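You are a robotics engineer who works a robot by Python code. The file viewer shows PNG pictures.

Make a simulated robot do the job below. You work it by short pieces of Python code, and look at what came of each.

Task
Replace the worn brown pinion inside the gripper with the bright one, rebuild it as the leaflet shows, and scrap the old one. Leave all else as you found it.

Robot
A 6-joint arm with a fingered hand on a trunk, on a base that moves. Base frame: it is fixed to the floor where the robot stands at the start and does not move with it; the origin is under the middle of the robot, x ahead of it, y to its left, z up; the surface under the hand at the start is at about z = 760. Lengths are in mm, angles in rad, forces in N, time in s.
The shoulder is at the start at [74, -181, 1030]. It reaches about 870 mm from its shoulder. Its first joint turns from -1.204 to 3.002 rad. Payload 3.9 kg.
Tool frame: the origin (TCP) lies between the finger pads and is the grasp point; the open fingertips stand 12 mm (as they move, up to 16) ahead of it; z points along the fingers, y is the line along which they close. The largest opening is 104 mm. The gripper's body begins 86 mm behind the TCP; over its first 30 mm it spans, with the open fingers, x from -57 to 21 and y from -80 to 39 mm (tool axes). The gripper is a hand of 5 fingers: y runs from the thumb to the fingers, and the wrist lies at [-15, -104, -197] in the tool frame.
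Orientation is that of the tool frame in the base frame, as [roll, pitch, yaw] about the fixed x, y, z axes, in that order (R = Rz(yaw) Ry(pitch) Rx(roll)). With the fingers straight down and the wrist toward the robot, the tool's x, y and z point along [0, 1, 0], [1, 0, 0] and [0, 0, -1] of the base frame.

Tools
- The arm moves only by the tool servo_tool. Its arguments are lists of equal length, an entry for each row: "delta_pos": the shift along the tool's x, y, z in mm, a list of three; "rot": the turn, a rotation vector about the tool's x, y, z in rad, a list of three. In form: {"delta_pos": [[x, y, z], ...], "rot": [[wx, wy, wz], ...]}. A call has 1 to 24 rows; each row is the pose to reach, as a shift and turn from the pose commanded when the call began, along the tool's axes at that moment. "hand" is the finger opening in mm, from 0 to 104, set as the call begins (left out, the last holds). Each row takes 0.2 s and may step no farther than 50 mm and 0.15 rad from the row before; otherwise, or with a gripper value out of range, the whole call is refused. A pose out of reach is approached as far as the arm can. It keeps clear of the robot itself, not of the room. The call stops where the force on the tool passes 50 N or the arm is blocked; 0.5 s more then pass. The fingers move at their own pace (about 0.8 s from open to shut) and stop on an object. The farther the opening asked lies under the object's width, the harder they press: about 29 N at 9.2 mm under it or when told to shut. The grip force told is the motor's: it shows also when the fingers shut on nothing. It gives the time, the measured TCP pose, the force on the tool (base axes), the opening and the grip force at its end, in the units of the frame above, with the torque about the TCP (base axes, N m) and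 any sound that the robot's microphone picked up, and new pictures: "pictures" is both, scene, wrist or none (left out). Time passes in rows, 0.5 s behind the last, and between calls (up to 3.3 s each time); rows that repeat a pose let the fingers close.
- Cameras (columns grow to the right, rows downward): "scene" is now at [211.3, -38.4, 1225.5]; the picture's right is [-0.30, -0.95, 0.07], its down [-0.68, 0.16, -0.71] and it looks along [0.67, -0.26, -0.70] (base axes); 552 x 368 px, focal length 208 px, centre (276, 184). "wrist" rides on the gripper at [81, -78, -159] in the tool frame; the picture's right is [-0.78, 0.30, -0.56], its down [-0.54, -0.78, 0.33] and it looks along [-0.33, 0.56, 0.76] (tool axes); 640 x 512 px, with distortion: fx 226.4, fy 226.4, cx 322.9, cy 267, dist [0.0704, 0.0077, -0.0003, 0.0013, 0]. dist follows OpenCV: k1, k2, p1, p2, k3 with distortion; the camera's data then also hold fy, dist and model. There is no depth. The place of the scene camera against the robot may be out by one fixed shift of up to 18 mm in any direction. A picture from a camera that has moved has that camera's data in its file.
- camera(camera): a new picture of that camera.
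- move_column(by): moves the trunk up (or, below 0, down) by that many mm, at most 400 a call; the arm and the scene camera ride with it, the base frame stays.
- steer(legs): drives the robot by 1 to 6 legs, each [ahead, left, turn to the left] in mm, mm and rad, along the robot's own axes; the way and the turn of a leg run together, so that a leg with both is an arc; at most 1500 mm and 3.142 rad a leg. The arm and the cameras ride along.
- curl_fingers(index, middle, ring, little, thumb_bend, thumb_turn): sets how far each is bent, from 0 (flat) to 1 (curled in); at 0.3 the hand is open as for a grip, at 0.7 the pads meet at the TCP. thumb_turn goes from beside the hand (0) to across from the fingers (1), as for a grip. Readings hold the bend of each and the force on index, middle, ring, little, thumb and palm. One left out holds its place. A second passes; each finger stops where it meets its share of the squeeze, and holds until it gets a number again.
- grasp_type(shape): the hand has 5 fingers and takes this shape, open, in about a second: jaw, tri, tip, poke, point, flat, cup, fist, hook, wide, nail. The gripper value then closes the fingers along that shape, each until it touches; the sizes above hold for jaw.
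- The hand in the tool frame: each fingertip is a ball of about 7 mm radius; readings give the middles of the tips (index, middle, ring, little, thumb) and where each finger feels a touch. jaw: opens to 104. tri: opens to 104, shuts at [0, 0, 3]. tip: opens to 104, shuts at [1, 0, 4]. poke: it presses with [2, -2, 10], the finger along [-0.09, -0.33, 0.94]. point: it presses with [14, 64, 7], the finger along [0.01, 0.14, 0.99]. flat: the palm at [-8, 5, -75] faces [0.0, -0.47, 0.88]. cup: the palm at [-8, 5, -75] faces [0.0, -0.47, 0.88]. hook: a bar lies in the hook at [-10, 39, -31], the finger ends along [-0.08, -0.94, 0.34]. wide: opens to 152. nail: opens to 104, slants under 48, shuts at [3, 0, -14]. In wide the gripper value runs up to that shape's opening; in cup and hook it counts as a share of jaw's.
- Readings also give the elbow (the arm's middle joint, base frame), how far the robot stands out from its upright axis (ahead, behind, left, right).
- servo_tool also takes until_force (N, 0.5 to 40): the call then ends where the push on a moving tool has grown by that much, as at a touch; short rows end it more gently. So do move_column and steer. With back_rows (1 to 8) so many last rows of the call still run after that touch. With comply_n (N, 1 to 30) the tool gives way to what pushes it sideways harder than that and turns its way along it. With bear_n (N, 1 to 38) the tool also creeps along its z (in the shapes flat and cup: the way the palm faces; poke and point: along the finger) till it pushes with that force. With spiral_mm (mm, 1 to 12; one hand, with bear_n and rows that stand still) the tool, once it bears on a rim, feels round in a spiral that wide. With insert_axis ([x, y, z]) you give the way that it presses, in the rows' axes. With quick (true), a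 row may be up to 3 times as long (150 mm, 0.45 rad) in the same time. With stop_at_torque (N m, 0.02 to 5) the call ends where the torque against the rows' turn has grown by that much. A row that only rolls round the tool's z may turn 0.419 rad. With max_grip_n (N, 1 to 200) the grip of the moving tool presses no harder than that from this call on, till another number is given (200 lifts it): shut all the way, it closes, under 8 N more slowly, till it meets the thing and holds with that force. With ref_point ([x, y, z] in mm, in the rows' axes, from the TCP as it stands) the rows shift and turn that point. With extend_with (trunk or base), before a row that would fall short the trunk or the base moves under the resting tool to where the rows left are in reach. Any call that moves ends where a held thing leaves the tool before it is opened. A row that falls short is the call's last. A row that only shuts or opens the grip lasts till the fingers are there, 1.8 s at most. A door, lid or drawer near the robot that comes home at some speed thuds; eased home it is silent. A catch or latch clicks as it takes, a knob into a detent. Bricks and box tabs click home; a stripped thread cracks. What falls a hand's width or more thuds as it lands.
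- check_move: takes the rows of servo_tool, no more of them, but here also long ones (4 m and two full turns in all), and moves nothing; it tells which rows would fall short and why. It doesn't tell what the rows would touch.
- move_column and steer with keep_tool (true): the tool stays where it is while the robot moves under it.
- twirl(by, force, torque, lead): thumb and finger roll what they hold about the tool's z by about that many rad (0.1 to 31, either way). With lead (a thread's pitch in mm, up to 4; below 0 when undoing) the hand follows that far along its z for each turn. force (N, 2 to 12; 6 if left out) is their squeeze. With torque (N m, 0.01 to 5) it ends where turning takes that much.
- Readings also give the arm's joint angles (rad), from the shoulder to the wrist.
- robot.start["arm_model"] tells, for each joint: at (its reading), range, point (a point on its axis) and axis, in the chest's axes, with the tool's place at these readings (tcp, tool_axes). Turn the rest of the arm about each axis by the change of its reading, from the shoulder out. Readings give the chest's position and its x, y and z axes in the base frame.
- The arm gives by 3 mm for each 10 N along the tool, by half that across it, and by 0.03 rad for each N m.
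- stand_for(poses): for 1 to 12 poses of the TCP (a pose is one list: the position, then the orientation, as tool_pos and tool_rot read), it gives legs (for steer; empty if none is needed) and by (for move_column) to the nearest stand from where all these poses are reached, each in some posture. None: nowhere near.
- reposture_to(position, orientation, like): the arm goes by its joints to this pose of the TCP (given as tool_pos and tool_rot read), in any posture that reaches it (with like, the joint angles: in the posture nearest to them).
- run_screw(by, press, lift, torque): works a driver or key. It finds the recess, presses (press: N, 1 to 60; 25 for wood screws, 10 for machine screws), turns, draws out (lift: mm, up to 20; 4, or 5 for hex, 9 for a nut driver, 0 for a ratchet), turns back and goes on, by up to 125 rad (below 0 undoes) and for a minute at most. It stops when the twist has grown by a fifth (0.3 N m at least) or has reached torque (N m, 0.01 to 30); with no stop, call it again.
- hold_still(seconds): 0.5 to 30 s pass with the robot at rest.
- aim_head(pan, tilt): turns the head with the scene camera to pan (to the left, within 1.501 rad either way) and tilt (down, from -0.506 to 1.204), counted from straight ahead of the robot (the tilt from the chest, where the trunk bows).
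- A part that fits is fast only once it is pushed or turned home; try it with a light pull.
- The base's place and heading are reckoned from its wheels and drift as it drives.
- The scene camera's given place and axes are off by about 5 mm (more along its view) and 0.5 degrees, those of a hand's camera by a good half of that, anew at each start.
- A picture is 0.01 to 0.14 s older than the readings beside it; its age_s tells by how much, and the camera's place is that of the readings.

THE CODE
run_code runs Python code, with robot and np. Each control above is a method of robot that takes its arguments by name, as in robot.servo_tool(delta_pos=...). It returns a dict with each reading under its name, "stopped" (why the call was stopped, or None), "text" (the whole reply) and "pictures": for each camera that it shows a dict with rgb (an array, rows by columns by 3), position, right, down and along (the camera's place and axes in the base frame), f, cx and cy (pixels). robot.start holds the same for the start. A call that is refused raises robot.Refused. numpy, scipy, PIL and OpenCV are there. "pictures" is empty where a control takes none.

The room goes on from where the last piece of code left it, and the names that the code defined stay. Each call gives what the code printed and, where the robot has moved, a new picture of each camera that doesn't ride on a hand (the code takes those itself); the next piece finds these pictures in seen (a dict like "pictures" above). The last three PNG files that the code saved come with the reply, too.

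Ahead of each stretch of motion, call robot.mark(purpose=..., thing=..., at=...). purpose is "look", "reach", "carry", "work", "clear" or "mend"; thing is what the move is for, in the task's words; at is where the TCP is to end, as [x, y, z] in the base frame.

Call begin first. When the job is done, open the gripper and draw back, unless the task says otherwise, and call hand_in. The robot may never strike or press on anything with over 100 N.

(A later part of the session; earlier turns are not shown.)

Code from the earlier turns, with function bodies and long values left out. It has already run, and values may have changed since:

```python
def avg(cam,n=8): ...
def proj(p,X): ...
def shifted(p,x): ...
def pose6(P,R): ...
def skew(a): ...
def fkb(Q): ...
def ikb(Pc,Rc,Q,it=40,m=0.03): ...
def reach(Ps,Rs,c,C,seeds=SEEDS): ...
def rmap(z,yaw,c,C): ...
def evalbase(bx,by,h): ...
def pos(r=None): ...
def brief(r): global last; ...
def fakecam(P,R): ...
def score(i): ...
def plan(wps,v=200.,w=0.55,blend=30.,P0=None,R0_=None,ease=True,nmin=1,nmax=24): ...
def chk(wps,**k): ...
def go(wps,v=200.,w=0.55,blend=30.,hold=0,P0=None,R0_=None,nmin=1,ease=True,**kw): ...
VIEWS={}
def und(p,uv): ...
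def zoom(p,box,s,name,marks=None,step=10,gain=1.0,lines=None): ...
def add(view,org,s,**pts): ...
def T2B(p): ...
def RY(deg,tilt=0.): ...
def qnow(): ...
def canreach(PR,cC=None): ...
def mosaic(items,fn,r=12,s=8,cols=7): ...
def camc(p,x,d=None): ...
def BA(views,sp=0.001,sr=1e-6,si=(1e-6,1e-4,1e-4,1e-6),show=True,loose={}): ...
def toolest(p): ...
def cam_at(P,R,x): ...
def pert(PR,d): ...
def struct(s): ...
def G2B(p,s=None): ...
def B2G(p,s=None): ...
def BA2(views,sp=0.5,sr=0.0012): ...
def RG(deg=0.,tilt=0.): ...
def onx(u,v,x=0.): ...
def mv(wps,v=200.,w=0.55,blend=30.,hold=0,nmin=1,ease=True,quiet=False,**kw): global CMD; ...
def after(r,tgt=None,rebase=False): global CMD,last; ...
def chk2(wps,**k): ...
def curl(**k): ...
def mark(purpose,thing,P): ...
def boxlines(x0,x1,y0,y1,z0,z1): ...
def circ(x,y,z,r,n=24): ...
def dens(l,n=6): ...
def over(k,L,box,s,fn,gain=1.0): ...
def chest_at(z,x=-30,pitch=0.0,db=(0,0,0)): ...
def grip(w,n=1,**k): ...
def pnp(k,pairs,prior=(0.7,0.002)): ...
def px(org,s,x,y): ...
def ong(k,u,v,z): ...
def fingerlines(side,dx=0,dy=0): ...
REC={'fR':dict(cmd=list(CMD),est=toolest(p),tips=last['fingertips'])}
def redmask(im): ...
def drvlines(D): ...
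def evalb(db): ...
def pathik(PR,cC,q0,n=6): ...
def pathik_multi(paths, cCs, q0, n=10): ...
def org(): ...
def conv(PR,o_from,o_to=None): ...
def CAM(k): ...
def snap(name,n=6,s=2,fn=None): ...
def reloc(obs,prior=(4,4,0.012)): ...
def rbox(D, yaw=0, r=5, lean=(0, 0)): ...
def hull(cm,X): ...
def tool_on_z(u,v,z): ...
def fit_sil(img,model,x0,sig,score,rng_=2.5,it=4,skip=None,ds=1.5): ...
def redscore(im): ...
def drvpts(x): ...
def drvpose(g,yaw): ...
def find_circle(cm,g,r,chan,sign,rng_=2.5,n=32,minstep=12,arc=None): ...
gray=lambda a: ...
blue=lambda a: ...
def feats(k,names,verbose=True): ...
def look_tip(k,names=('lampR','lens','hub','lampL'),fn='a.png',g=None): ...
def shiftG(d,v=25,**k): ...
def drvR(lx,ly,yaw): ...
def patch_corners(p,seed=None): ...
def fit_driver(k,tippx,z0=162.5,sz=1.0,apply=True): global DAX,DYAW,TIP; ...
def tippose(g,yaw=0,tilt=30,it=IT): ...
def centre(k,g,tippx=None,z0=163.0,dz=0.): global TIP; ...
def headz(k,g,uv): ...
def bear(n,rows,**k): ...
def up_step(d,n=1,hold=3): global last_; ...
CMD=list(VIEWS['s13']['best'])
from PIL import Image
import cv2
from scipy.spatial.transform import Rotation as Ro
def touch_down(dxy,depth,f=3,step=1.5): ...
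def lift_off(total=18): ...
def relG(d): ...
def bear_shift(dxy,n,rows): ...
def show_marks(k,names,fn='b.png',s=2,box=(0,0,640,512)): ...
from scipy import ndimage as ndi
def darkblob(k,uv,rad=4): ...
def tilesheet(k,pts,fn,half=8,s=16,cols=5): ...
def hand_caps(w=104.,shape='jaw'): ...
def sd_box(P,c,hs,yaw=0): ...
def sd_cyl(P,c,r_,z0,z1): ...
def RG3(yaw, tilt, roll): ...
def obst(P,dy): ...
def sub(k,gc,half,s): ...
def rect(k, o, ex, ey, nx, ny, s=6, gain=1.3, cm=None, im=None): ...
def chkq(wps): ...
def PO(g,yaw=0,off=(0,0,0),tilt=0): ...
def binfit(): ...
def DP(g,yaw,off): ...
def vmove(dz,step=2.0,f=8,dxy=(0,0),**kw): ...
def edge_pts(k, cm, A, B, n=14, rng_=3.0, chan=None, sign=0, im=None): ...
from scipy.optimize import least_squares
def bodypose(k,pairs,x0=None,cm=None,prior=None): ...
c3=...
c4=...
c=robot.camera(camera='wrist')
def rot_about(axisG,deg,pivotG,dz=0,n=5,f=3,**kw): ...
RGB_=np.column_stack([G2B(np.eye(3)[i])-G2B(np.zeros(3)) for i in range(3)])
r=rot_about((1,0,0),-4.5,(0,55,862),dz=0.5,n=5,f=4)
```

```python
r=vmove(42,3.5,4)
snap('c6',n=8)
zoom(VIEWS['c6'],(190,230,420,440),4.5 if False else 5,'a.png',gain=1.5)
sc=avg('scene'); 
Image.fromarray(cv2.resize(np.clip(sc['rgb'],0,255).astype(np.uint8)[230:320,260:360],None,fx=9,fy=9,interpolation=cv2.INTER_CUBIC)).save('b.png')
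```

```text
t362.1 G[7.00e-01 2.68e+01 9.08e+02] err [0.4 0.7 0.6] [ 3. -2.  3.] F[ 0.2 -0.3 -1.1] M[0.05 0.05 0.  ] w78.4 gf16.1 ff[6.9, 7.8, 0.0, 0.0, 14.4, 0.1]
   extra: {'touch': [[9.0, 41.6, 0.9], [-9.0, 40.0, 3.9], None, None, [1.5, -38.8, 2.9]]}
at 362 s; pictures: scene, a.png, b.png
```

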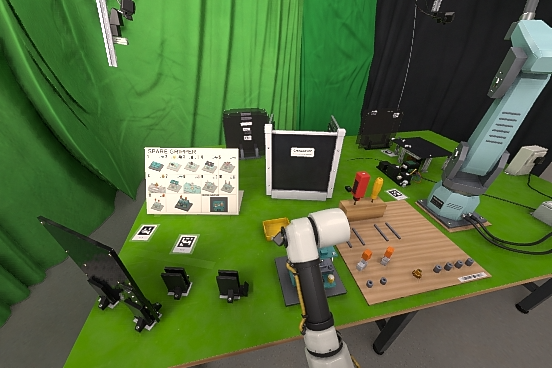

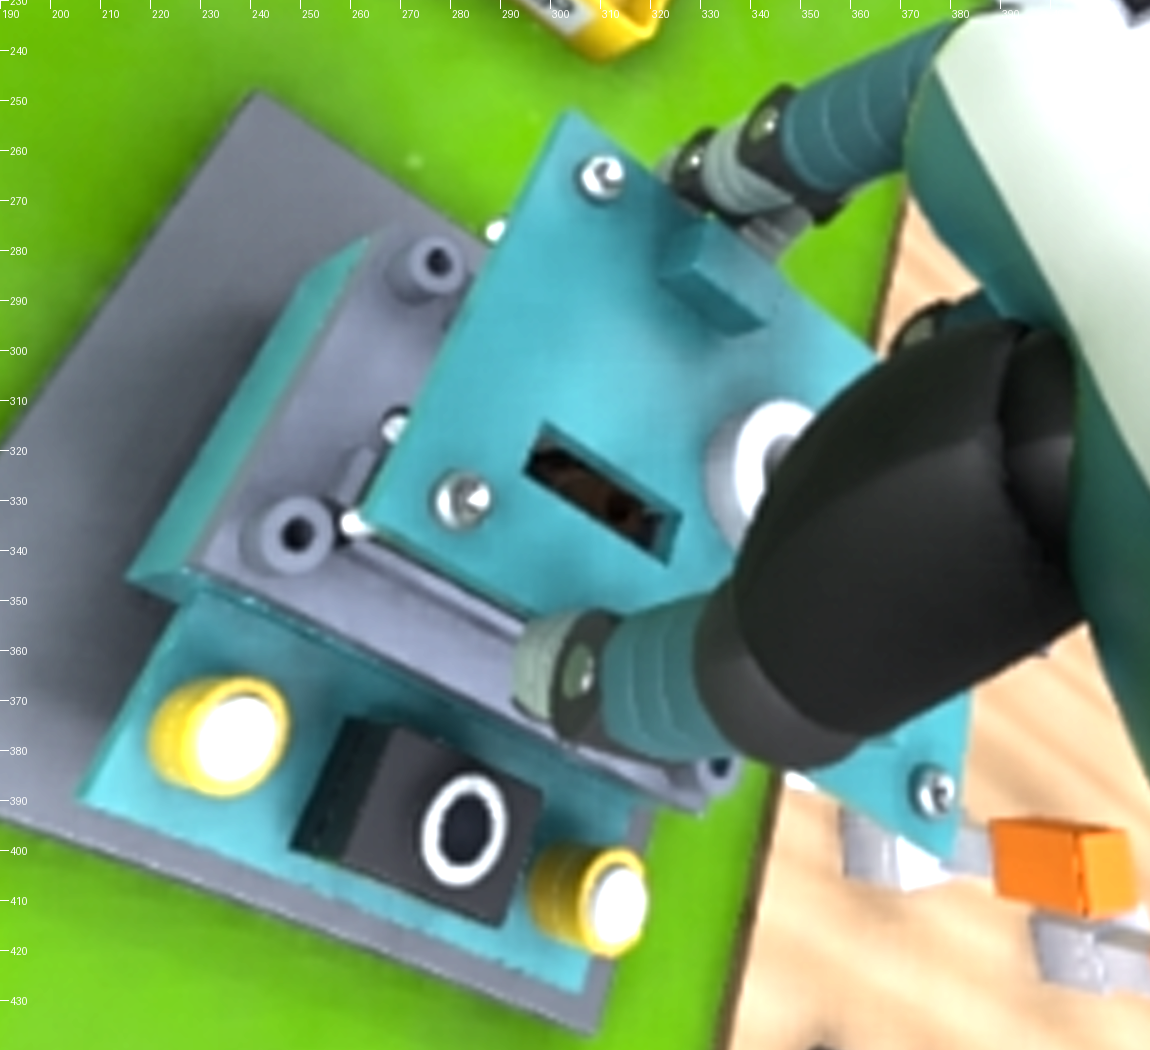

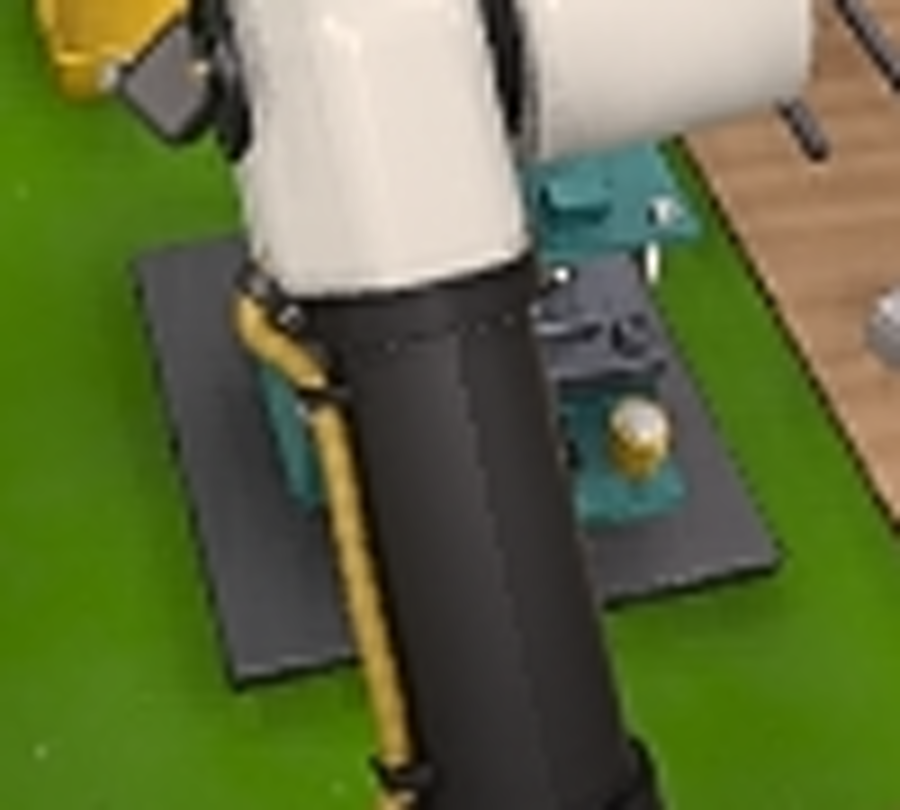

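```python
# edge-based pose of the cover
def spl(k):
    V=VIEWS[k]
    if 'spl' not in V: V['spl']=[ndi.spline_filter(V['rgb'][...,c].astype(float),order=3) for c in range(3)]
    return V['spl']
def samp(k,X):
    S=spl(k); return np.stack([ndi.map_coordinates(S[c],[X[...,1],X[...,0]],order=3,mode='nearest',prefilter=False) for c in range(3)],-1)
def G2Bv(P): return np.asarray(P,float)@RGB_.T+G2B(np.zeros(3))
def Wc(x,P,c=(0,0,850)): 
    return G2Bv(Ro.from_rotvec(x[3:]).apply(np.asarray(P,float)-c)+c+x[:3])
def find_edges(k,cm,x,segs,rng_=2.5,c=(0,0,850),minstep=4):
    obs=[]
    for A,B,n in segs:
        A=np.array(A,float);B=np.array(B,float); d=(B-A)/np.linalg.norm(B-A)
        P=A+np.linspace(0,1,n)[:,None]*(B-A)
        uv=np.array(proj(cm,Wc(x,P,c))).reshape(-1,2); uv2=np.array(proj(cm,Wc(x,P+d,c))).reshape(-1,2)
        t=uv2-uv; t/=np.linalg.norm(t,axis=1)[:,None]; nn=np.stack([-t[:,1],t[:,0]],1)
        o=np.arange(-rng_,rng_+.01,0.1)
        for i in range(n):
            pr=np.mean([samp(k,uv[i]+o[:,None]*nn[i]+a*t[i]) for a in (-1,0,1)],0)
            m=np.linalg.norm(np.gradient(pr,o,axis=0),axis=1); j=int(np.argmax(m))
            if 1<j<len(o)-2 and m[j]>minstep: obs.append((P[i],uv[i]+o[j]*nn[i],nn[i]))
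    return obs
def fit_edges(k,segs,x0,cm=None,pts=(),sig=None,c=(0,0,850),rngs=(3,1.5,1.2),quiet=False):
    cm=cm or CAM(k); x=np.array(x0,float); xp=x.copy()
    sig=np.array([20,20,20,.2,.2,.2]) if sig is None else np.array(sig,float)
    for rg in rngs:
        ob=find_edges(k,cm,x,segs,rg,c)
        P=np.array([o[0] for o in ob]);U=np.array([o[1] for o in ob]);N=np.array([o[2] for o in ob])
        def f(x):
            e=((np.array(proj(cm,Wc(x,P,c))).reshape(-1,2)-U)*N).sum(1)
            ee=[w*(np.ravel(proj(cm,Wc(x,np.array([p]),c)))-uv) for p,uv,w in pts]
            return np.concatenate([e]+ee+[0.3*(x-xp)/sig])
        s=least_squares(f,x,loss='soft_l1',f_scale=0.3); x=s.x
    if not quiet: print(k,'t',np.round(x[:3],2),'deg',np.round(np.degrees(x[3:]),2),'n',len(ob),'rms',np.round(np.sqrt(np.mean(s.fun[:len(ob)]**2)),2))
    return x
ZT,ZB=852.5,847.5
# silhouette edges as seen from the near-left: far top, right top, near bottom, left bottom
COVSEG=[((40,62,ZT),(40,45,ZT),6),((40,8,ZT),(40,-12,ZT),6),((36,65,ZB),(-36,65,ZB),14),((-40,60,ZB),(-40,42,ZB),6),((-40,-38,ZB),(-40,-60,ZB),6),((-37,-65,ZT),(-14,-65,ZT),6),
        ((-14.6,42,ZT),(-14.6,16,ZT),6),((-23.4,42,ZT),(-23.4,16,ZT),6)]
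def drawsegs(k,segs,x,box,s,fn,c=(0,0,850),gain=1.4,cm=None,extra=()):
    cm=cm or CAM(k)
    L=[np.array(proj(cm,Wc(x,np.linspace(A,B,20),c))).reshape(-1,2) for A,B,n in segs]
    im=np.clip(VIEWS[k]['rgb']*gain,0,255).astype(np.uint8)
    M=np.array([[s,0,-box[0]*s],[0,s,-box[1]*s]],float)
    o=cv2.warpAffine(im,M,(int((box[2]-box[0])*s),int((box[3]-box[1])*s)),flags=cv2.INTER_CUBIC)
    for l in list(L)+list(extra): cv2.polylines(o,[np.round((l-box[:2])*s*16).astype(np.int32)],False,(255,0,255),1,cv2.LINE_AA,4)
    Image.fromarray(o).save(fn)
x3=fit_edges('c3',COVSEG,np.array([0.5,0.5,0,0,0,0.]))
x6=fit_edges('c6',COVSEG,np.array([0.5,0.5,54,0,0,0.]))
drawsegs('c3',COVSEG,x3,np.array([240,235,405,415]),6,'a.png')
drawsegs('c6',COVSEG,x6,np.array([240,235,405,415]),6,'b.png')
for nm_,p,uv in [('NL',(-31,55),(260.3,334.5)),('FL',(31,55),(289.3,276.0))]:
    zs=np.arange(805,830,0.25); U=np.array(proj(CAM('c6'),Wc(x6,np.array([[p[0],p[1],z] for z in zs])))).reshape(-1,2)
    d=np.linalg.norm(U-uv,axis=1); print(nm_,zs[d.argmin()],d.min())
```

```text
c3 t [1.11 0.22 1.07] deg [ 0.01 -0.06 -0.68] n 50 rms 0.34
c6 t [ 0.43  1.52 53.02] deg [ 0.52 -1.27 -0.28] n 49 rms 0.36
NL 817.5 1.4659706647000985
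FL 817.25 0.9075657488709148
at 362 s; pictures: a.png, b.png
```

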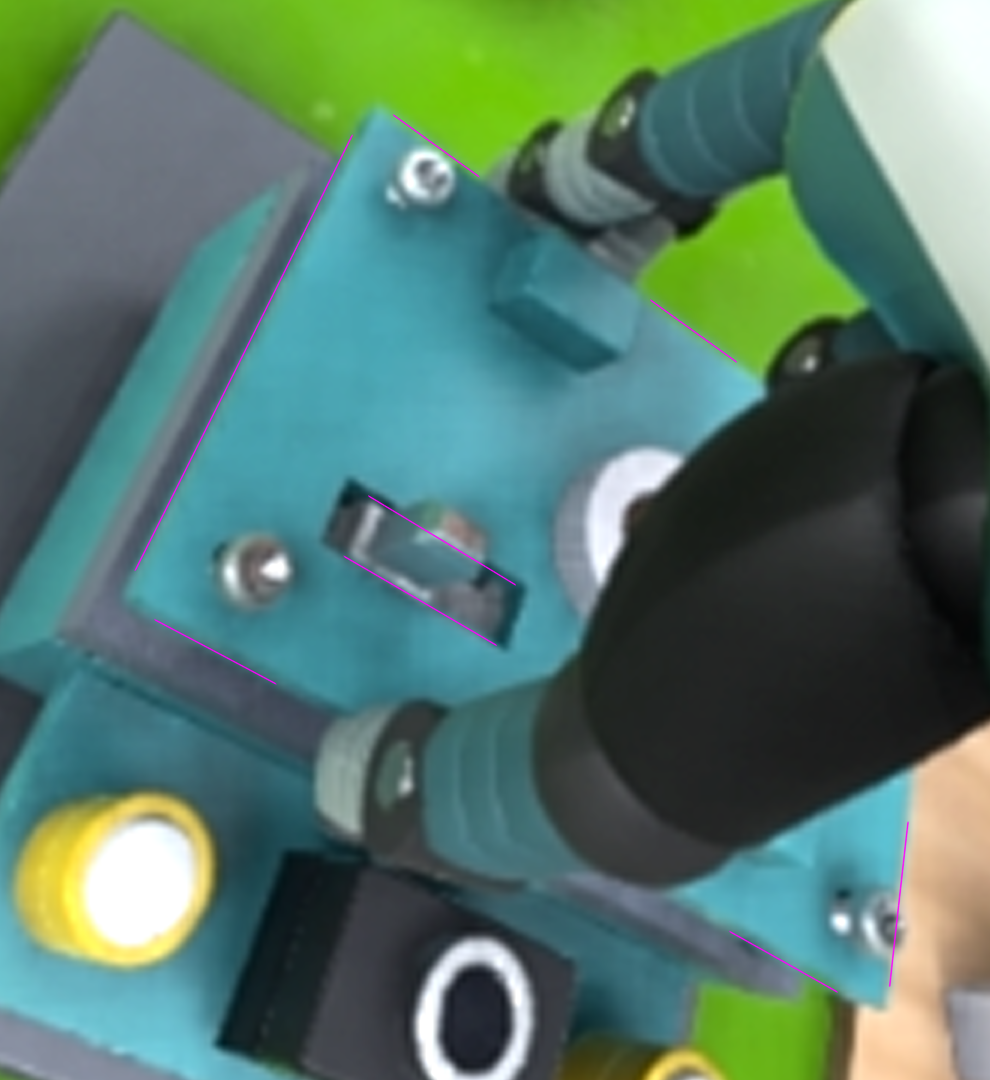

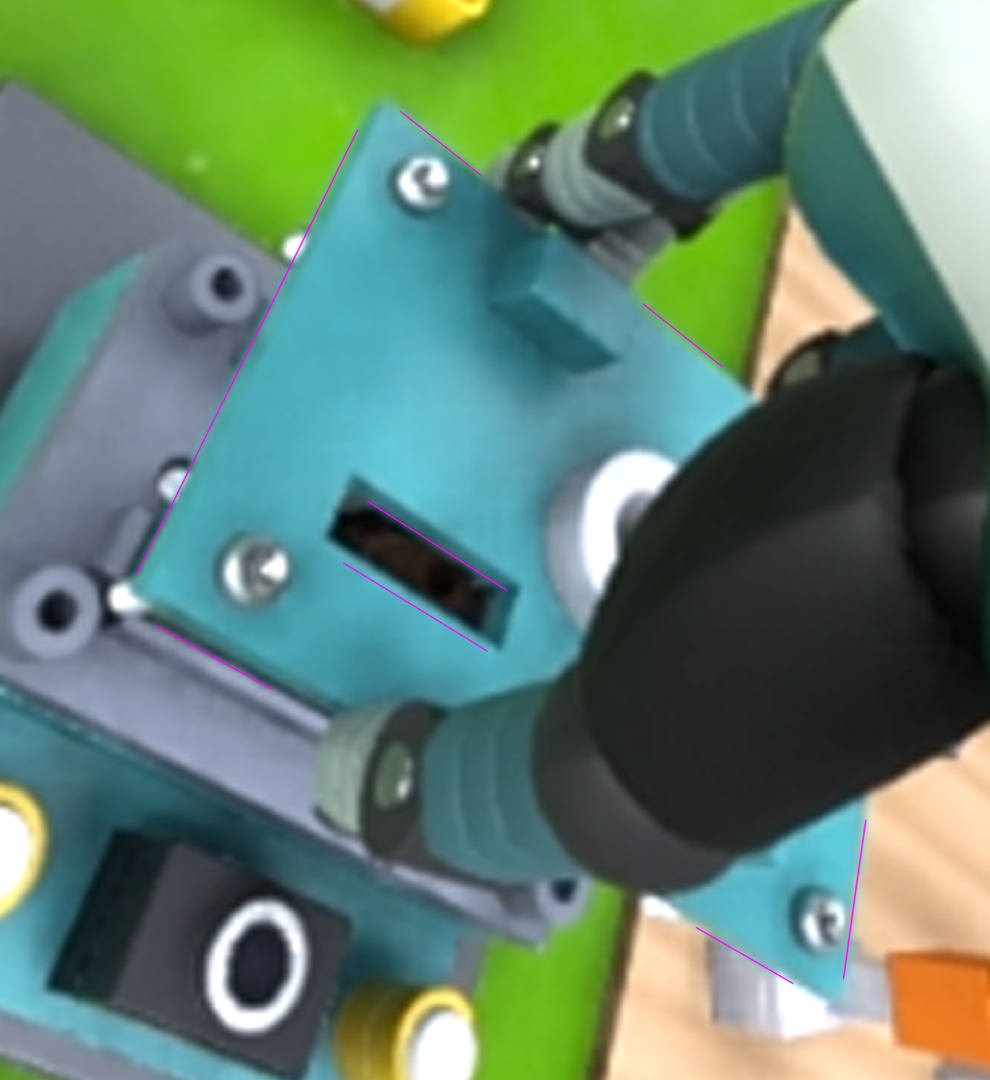

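```python
COVSEG=[((40,62,ZT),(40,45,ZT),6),((40,8,ZT),(40,-12,ZT),6),((36,65,ZB),(-36,65,ZB),14),((-40,60,ZB),(-40,42,ZB),6),((-40,-38,ZB),(-40,-60,ZB),6),((-37,-65,ZT),(-14,-65,ZT),6)]
x3=fit_edges('c3',COVSEG,np.array([0.5,0.5,0,0,0,0.]))
x5=fit_edges('c5',COVSEG,np.array([0.5,0.5,12,0,0,0.]))
x6=fit_edges('c6',COVSEG,np.array([0.5,0.5,54,0,0,0.]))
def cover_in_tool(k,x):
    V=VIEWS[k]; P,R=V.get('best',V['tool'])
    Pc=G2Bv(np.array([0,0,850.])+x[:3]); Rc=RGB_@Ro.from_rotvec(x[3:]).as_matrix()
    return R.T@(Pc-P), R.T@Rc
for k,x in (('c3',x3),('c5',x5),('c6',x6)):
    p,Rr=cover_in_tool(k,x); print(k,np.round(p,2),np.round(np.degrees(Ro.from_matrix(Rr@(RG(0).T@RGB_).T).as_rotvec()),2))
CT=cover_in_tool('c6',x6)
def covpose(g,yaw=0,ct=None):
    ct=ct or CT
    Rc=RGB_@Ro.from_euler('z',yaw,degrees=True).as_matrix()
    R=Rc@ct[1].T
    return (G2Bv(np.array(g,float))-R@ct[0],R)
print(np.round(B2G(covpose((0,0,903))[0]),1), np.round(np.degrees(Ro.from_matrix(RGB_.T@covpose((0,0,903))[1]@CMD[1].T@RGB_).as_rotvec()),2))
```

```text
c3 t [ 1.42 -0.5  -0.05] deg [-0.95 -1.17 -0.9 ] n 40 rms 0.41
c5 t [ 1.03  1.47 12.61] deg [ 0.45  0.51 -0.03] n 41 rms 0.21
c6 t [ 0.34  1.78 53.35] deg [ 0.76 -0.88 -0.25] n 43 rms 0.3
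c3 [-26.51   0.62   4.3 ] [-1.13 -0.83  1.14]
c5 [-24.64  -0.61   5.77] [0.67 4.81 0.26]
c6 [-24.63  -0.48   6.54] [-0.78  5.12  0.47]
[4.000e-01 2.510e+01 9.073e+02] [-0.62  0.8   0.44]
at 362 s; pictures: none, as the robot has not moved
```

```python
Rk=Ro.from_rotvec(RGB_@np.radians([-0.5,0.2,0])).as_matrix()@CMD[1]
def cpos(g,R=None,ct=None):
    R=Rk if R is None else R; ct=ct or CT
    return (G2Bv(np.array(g,float))-R@ct[0],R)
wp=[cpos((0,0,916)),cpos((60,-90,916)),cpos((124,-225,880)),cpos((124,-241,812))]
ok,t=chkq(wp+[cpos((124,-241,773))]); print(ok,t)
if ok:
    mark('carry','cover',cpos((124,-241,775))[0])
    mv(wp,v=130,blend=25)
    snap('c7',n=8)
    Image.fromarray(np.clip(VIEWS['c7']['rgb'],0,255).astype(np.uint8)).resize((1280,1024),Image.BICUBIC).save('b.png')
    x7=fit_edges('c7',COVSEG,np.array([124,-241,-38,0,0,0.]))
    rails=[np.array(proj(CAM('c7'),G2Bv(np.linspace((74,y,772.5),(164,y,772.5),10)))).reshape(-1,2) for y in (-201,-257,-360,-417)]
    drawsegs('c7',COVSEG,x7,np.array([220,235,420,435]),5,'a.png',extra=rails,gain=1.1)
```

```text
True 
t365.7 G[ 125.8 -214.   818.7] err [1.3 1.9 2.3] [ 0. -3.  1.] F[ 0.  -0.6 -1.2] M[ 0.06 -0.01  0.01] w78.5 gf16.1 ff[6.7, 8.6, 0.1, 0.0, 14.9, 0.0]
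   extra: {'touch': [[8.9, 41.6, 1.9], [-7.8, 42.0, 3.5], None, None, [-0.2, -39.3, 3.0]]}
c7 t [ 124.76 -241.25  -37.64] deg [-1.75 -2.02  0.43] n 37 rms 0.32
at 366 s; pictures: scene, b.png, a.png
```

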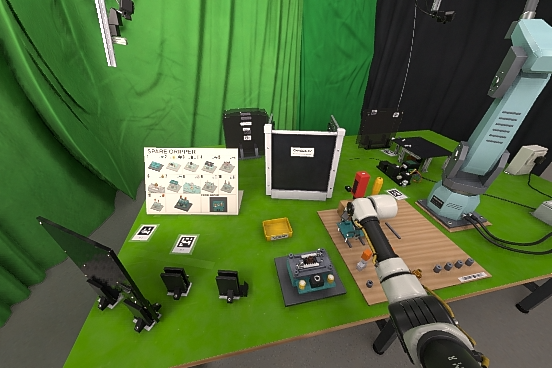

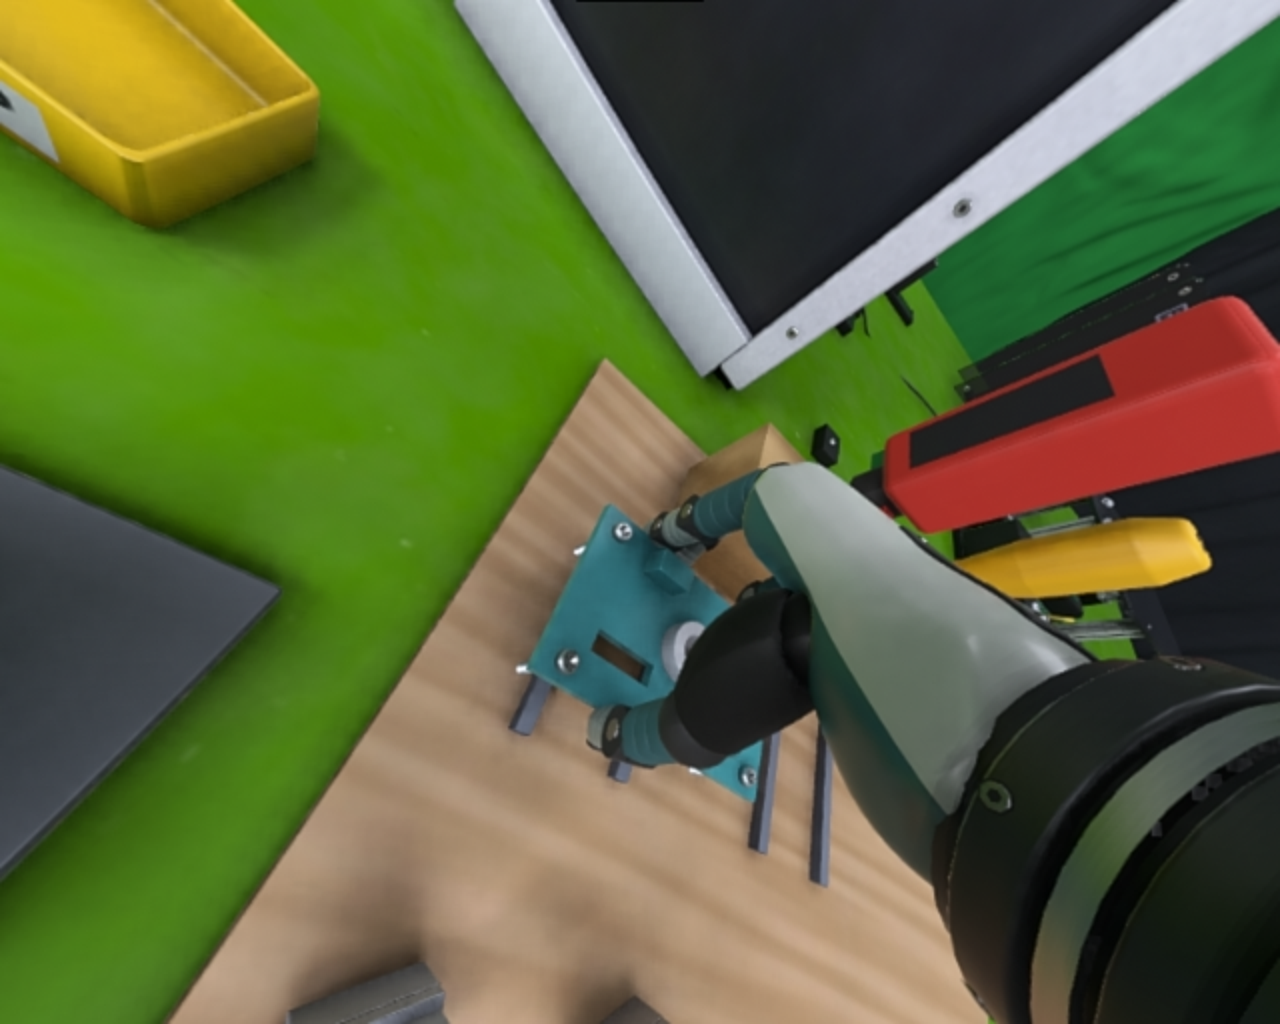

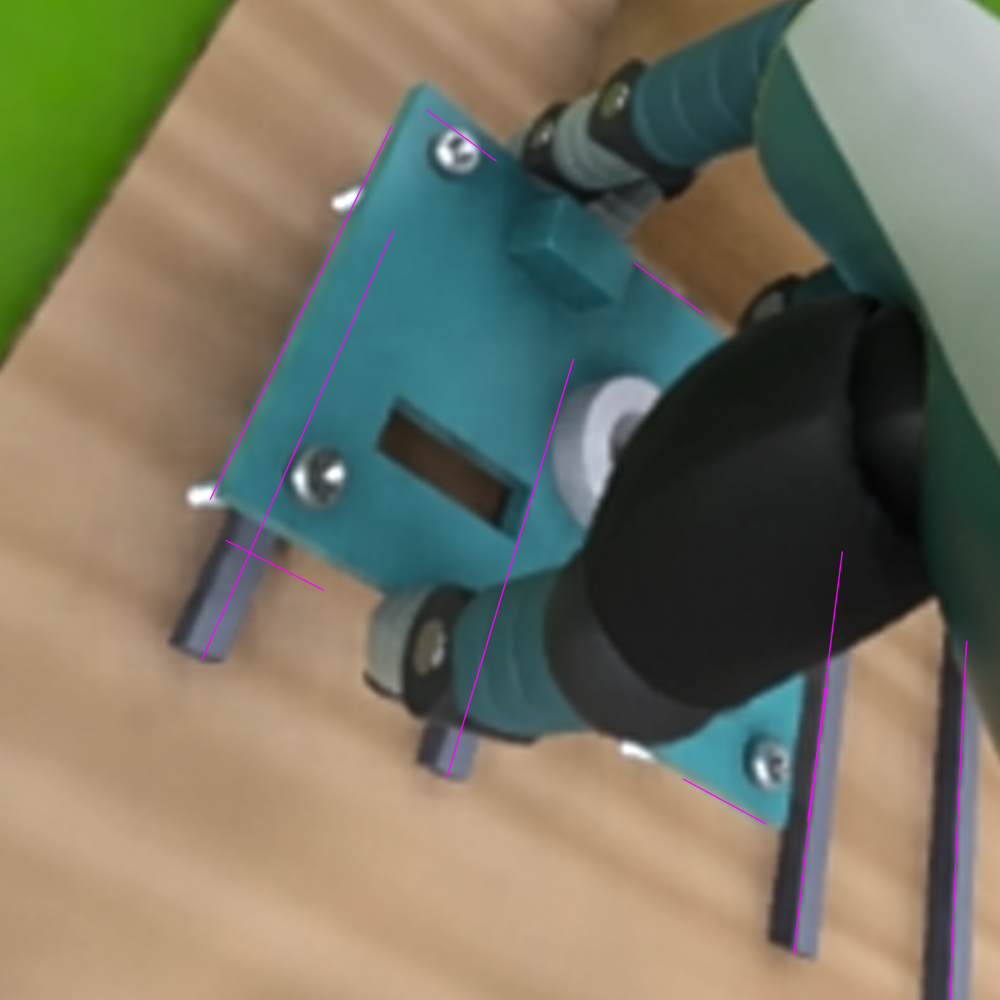

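```python
def x_from_tool(k,ct):
    V=VIEWS[k]; P,R=V.get('best',V['tool'])
    Pc=P+R@ct[0]; Rc=R@ct[1]
    return np.r_[B2G(Pc)-[0,0,850],Ro.from_matrix(RGB_.T@Rc).as_rotvec()]
x7=fit_edges('c7',COVSEG,x_from_tool('c7',CT),rngs=(3.5,2,1.2))
print(np.round(x_from_tool('c7',CT),3))
drawsegs('c7',COVSEG,x7,np.array([240,235,405,415]),6,'a.png',gain=1.2)
print(np.round(np.degrees(Ro.from_matrix(RGB_.T@VIEWS['c7']['tool'][1]@RG(0).T@RGB_).as_rotvec()),2), np.round(np.degrees(Ro.from_matrix(RGB_.T@CMD[1]@RG(0).T@RGB_).as_rotvec()),2))
```

```text
c7 t [ 126.59 -239.9   -38.12] deg [ 2.19  0.68 -0.83] n 43 rms 0.16
[ 1.25313e+02 -2.39131e+02 -3.56710e+01  2.00000e-03 -1.30000e-02
 -6.00000e-03]
[-4.98  0.03  0.07] [-5.    0.2   0.01]
at 366 s; pictures: a.png
```

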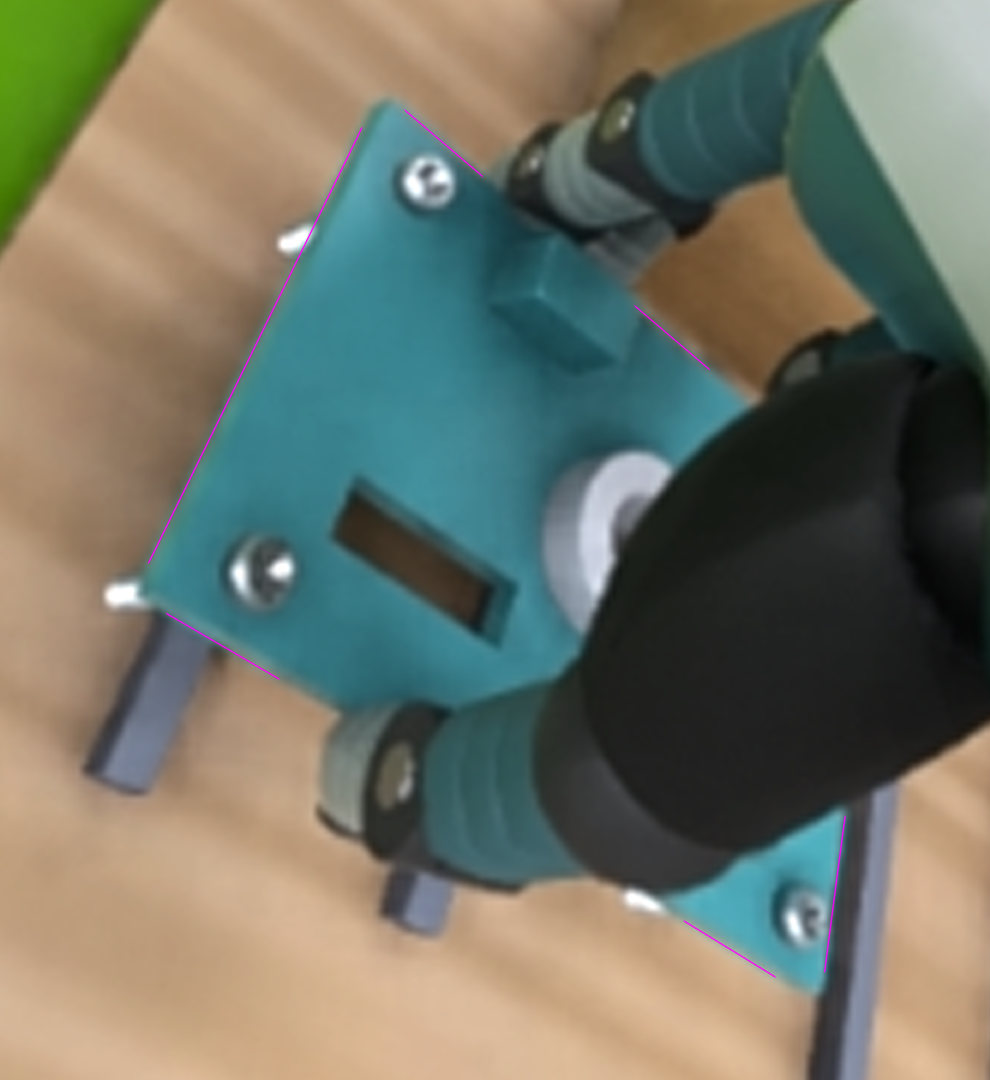

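```python
mark('carry','cover',cpos((124,-241,775))[0])
def move_body(piv,dG,degs,n,f=None,lead=None,**kw):
    # shift the pivot by dG and turn about it by degs (G axes); the sideways part and the turn are done within the first `lead` rows
    lead=lead or n; piv=G2Bv(np.array(piv,float)); dG=np.array(dG,float)
    P0,R0=CMD[0].copy(),CMD[1].copy(); dp=[];ro=[]
    for i in range(1,n+1):
        a=min(1,i/lead)
        Q=Ro.from_rotvec(RGB_@np.radians(degs)*a).as_matrix()
        P=piv+Q@(P0-piv)+RGB_@np.array([dG[0]*a,dG[1]*a,dG[2]*i/n]); R=Q@R0
        dp.append(list(R0.T@(P-P0))); ro.append(list(Ro.from_matrix(R0.T@R).as_rotvec()))
    if f: kw['until_force']=f
    r=robot.servo_tool(delta_pos=dp,rot=ro,**kw)
    if r['stopped']: after(r,None,rebase=True)
    else: after(r,(P,R)); CMD[0]=P; CMD[1]=R
    return r
r=move_body((126.6,-239.9,811.9),(-2,-1,-40),(-2.5,-0.6,0.5),14,f=3,lead=3)
snap('c8',n=8)
CT=cover_in_tool('c7',x7)
x8=fit_edges('c8',COVSEG,x_from_tool('c8',CT),rngs=(3.5,2,1.2))
drawsegs('c8',COVSEG,x8,np.array([240,235,420,415]),6,'a.png',gain=1.2)
```

```text
t369.0 G[ 125.4 -215.8  783.2] F[1.  0.6 0.4] M[ 0.04 -0.08  0.  ] w78.0 gf16.0 ff[6.9, 9.1, 0.0, 0.0, 14.6, 0.0]  STOPPED: stopped in row 14: the force on the tool changed by as much as was asked; the commanded pose now lies on the row's line, as far along as the tool got
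   extra: {'touch': [[8.7, 41.2, -0.2], [-7.7, 41.0, 4.2], None, None, [-0.2, -38.9, 2.0]], 'stopped in row 14': "the force on the tool changed by as much as was asked; the commanded pose now lies on the row's line, as far along as the tool got"}
c8 t [ 128.41 -244.54  -74.84] deg [-1.6  -0.81 -0.7 ] n 39 rms 0.47
at 369 s; pictures: scene, a.png
```

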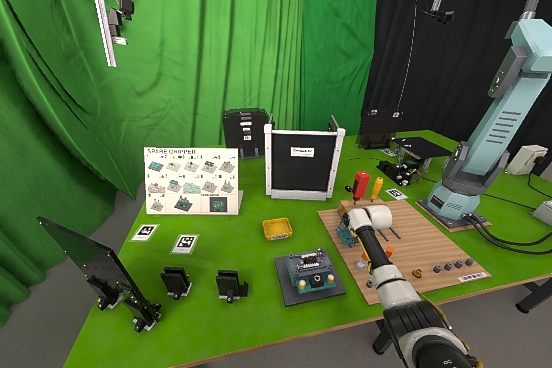

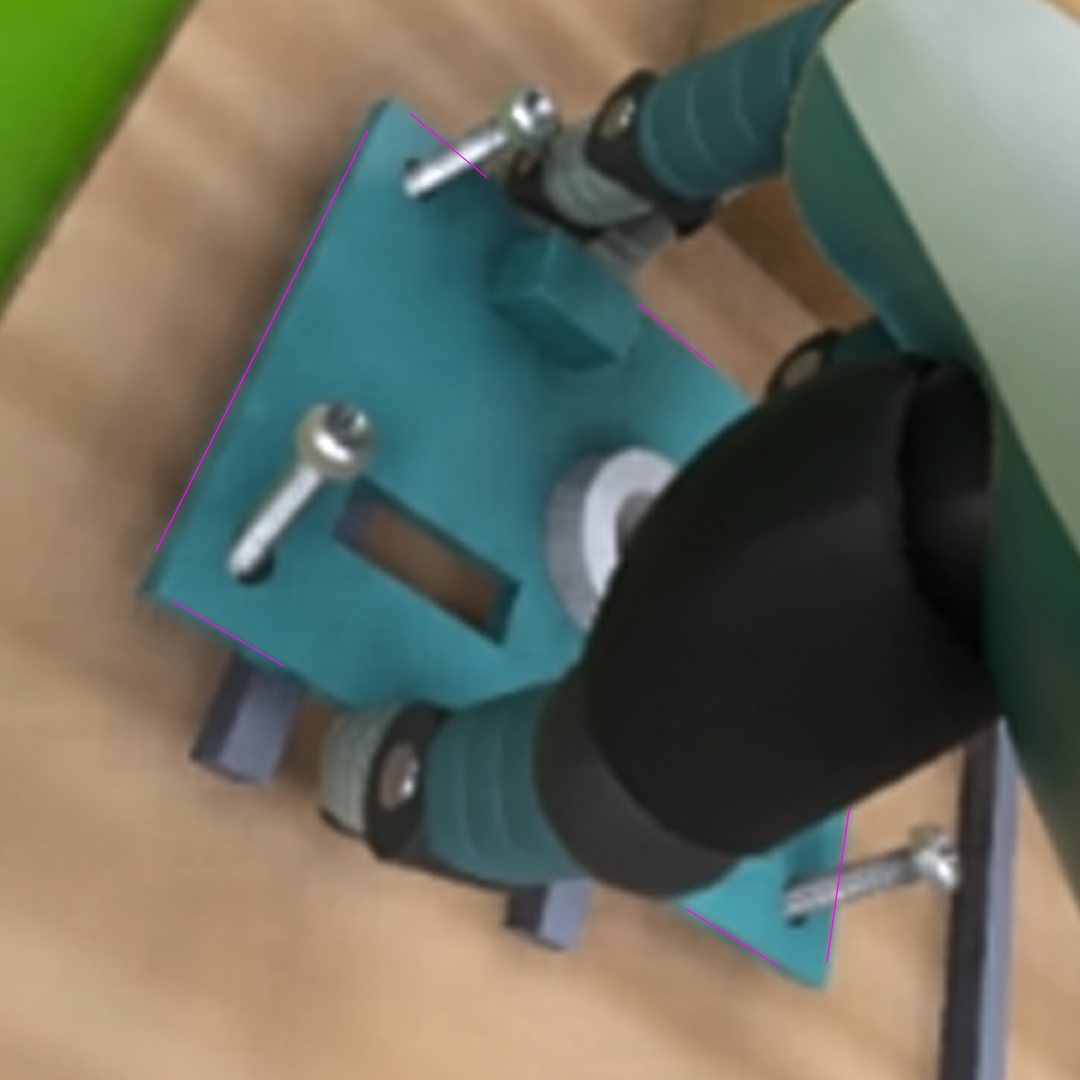

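```python
zoom(VIEWS['c7'],(245,335,325,400),12,'a.png',gain=1.6,step=5)
zoom(VIEWS['c8'],(262,335,342,400),12,'b.png',gain=1.6,step=5)
sc=avg('scene'); 
Image.fromarray(cv2.resize(np.clip(sc['rgb'],0,255).astype(np.uint8)[205:265,320:400],None,fx=11,fy=11,interpolation=cv2.INTER_CUBIC)).save('c.png')
```

```text
at 369 s; pictures: a.png, b.png, c.png
```

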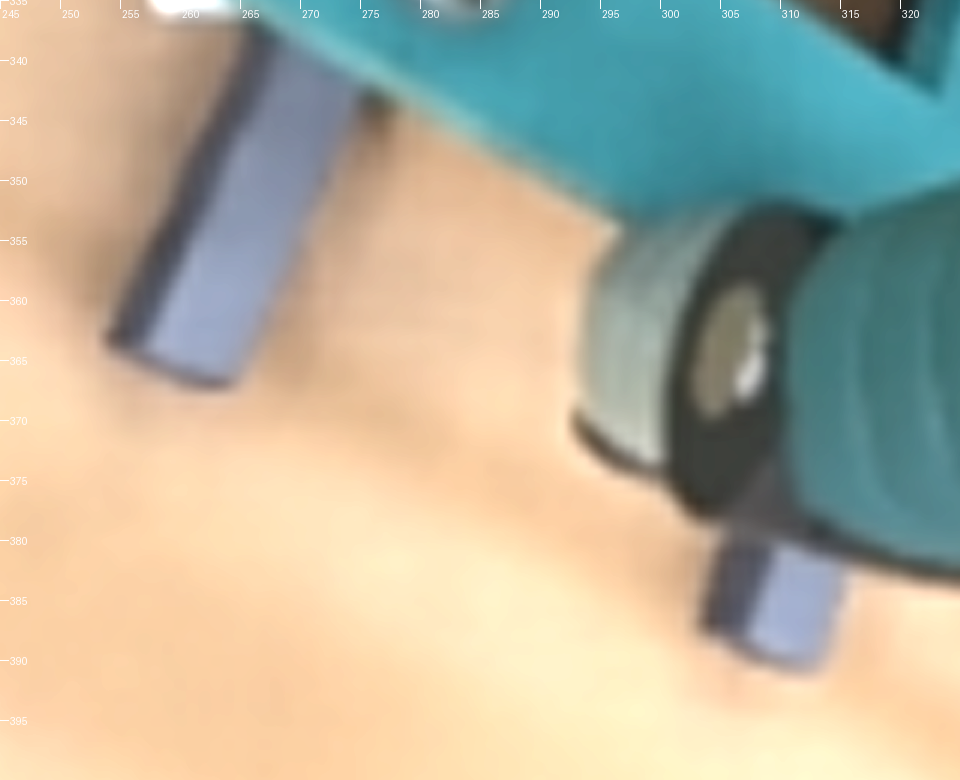

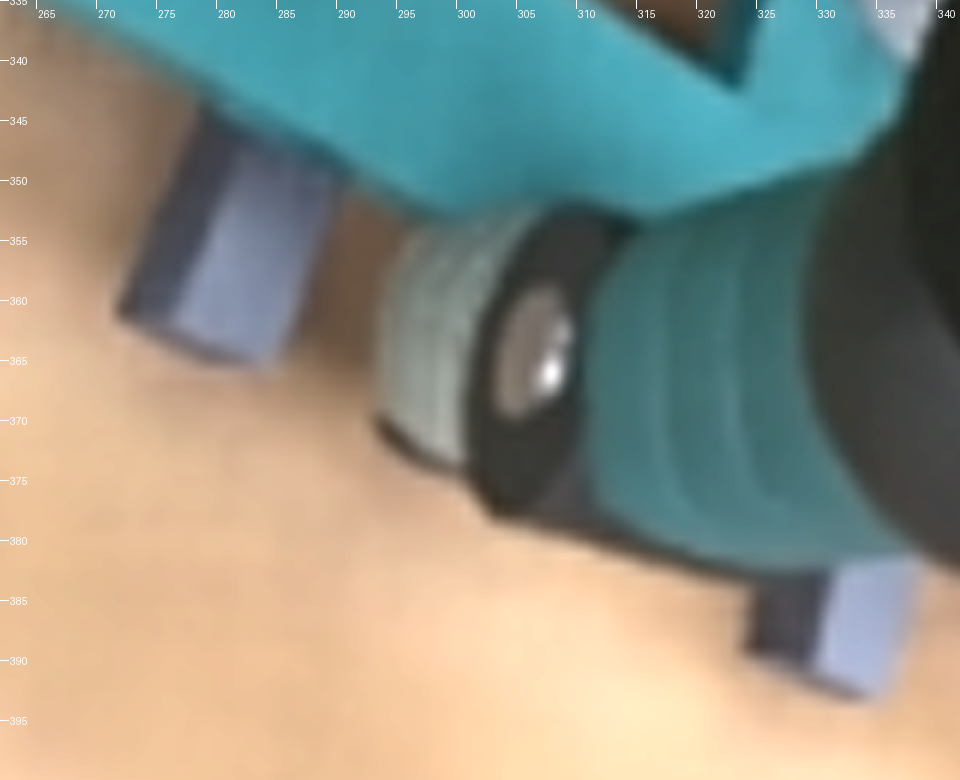

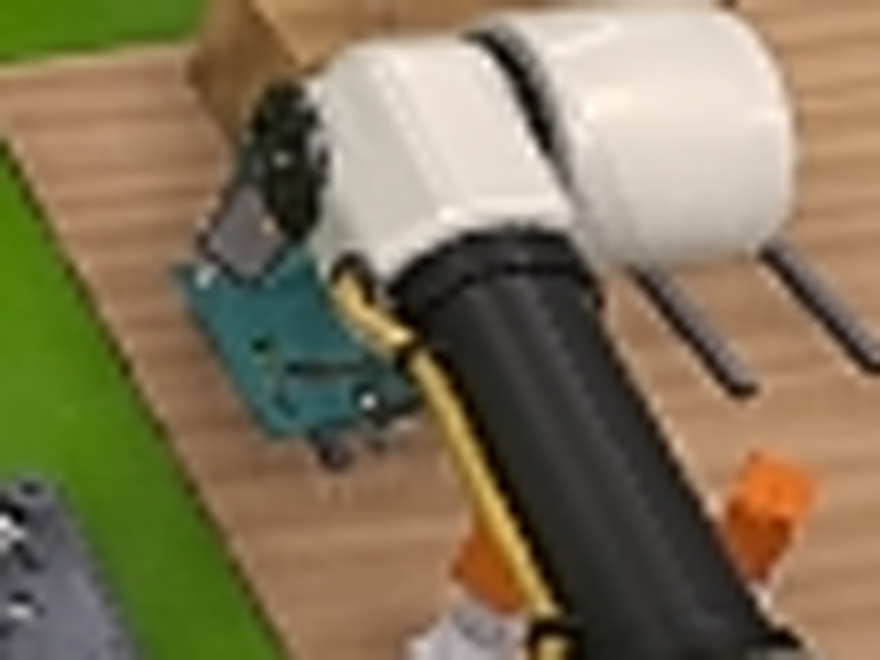

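```python
for k,b,t,t2 in [('c8',(271.4,361.3),(276.2,363.0),(284.4,365.5)),('c8',(324,389.3),(329.6,391.2),(335.7,393)),('c7',(253.7,363.4),(257.3,364.6),(264.5,367.3)),('c7',(303.2,387.5),(307.3,388.6),(313.3,391))]:
    B=ong(k,b[0],b[1],767.2); zs=np.arange(767,782,.1)
    d=[np.linalg.norm(ong(k,t[0],t[1],z)[:2]-B[:2]) for z in zs]; z=zs[np.argmin(d)]
    print(k,np.round(B,1),round(z,1),round(min(d),2),np.round(ong(k,t2[0],t2[1],z),1))
COVSEG2=[((40,63,ZT),(40,58,ZT),3),((40,6,ZT),(40,-12,ZT),6),((36,65,ZB),(-36,65,ZB),14),((-40,62,ZB),(-40,52,ZB),4),((-40,-42,ZB),(-40,-60,ZB),6),((-38,-65,ZT),(-28,-65,ZT),5)]
x8=fit_edges('c8',COVSEG2,x_from_tool('c8',CT),rngs=(2.5,1.5,1.2))
print(np.round(x_from_tool('c8',CT),3))
drawsegs('c8',COVSEG2,x8,np.array([240,235,420,415]),6,'a.png',gain=1.2)
```

```text
c8 [  75.  -196.7  767.2] 774.3 1.02 [  75.2 -204.3  774.3]
c8 [  75.2 -253.4  767.2] 774.3 0.68 [  75.5 -260.6  774.3]
c7 [  75.  -196.4  767.2] 774.9 0.8 [  74.7 -203.7  774.9]
c7 [  74.8 -253.   767.2] 774.1 0.31 [  74.9 -260.5  774.1]
c8 t [ 127.85 -243.02  -73.4 ] deg [-0.7   0.75 -0.27] n 37 rms 0.21
[ 1.26592e+02 -2.41962e+02 -7.24920e+01 -5.00000e-03 -1.00000e-03
 -4.00000e-03]
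at 369 s; pictures: a.png
```

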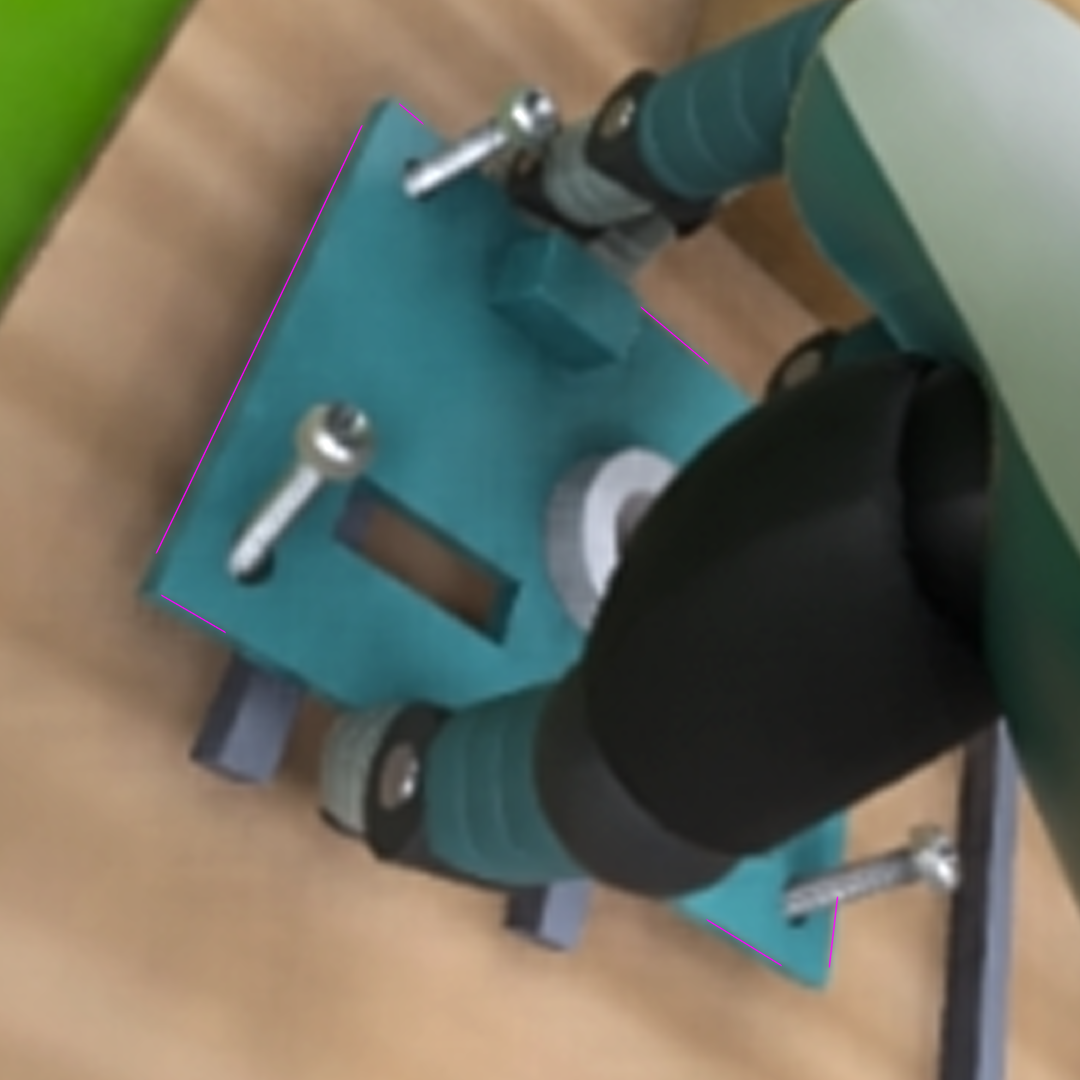

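```python
for n_,uv in (('FL',(328.9,252.8)),('NL',(297.5,305.5)),('NR',(396,378))):
    print(n_,np.round(ong('c8',uv[0],uv[1],804.5)-[127.5,-242.5,0],1))
REC['cov']['set']=(pos().copy(),CMD[0].copy(),CMD[1].copy(),x8.copy())
mark('clear','cover',pos()+[0,0,70])
grip(94,3)
snap('c9',n=8)
x9=fit_edges('c9',COVSEG2,x8,rngs=(2.5,1.5,1.2))
drawsegs('c9',COVSEG2,x9,np.array([240,235,420,415]),6,'a.png',gain=1.2)
```

```text
FL [ 34.1  55.7 804.5]
NL [-22.1  64.  804.5]
NR [-24.3 -54.6 804.5]
t370.6 G[ 122.5 -216.5  781.5] err [-2.9 -0.7 -1.7] [-2.  2.  1.] F[0.8 0.7 0.3] M[-0.01 -0.   -0.02] w94.7 gf0.1 ff[0.0, 0.0, 0.1, 0.0, 0.1, 0.0]
   extra: {'mean force': [0.16, -0.18, -0.03]}
   tips [7.5, 49.9, 4.9] [-7.7, 53.7, 4.0] [0.0, -54.9, 3.6]
c9 t [ 128.07 -246.8   -77.58] deg [-2.75 -0.22 -1.77] n 30 rms 0.3
at 371 s; pictures: scene, a.png
```

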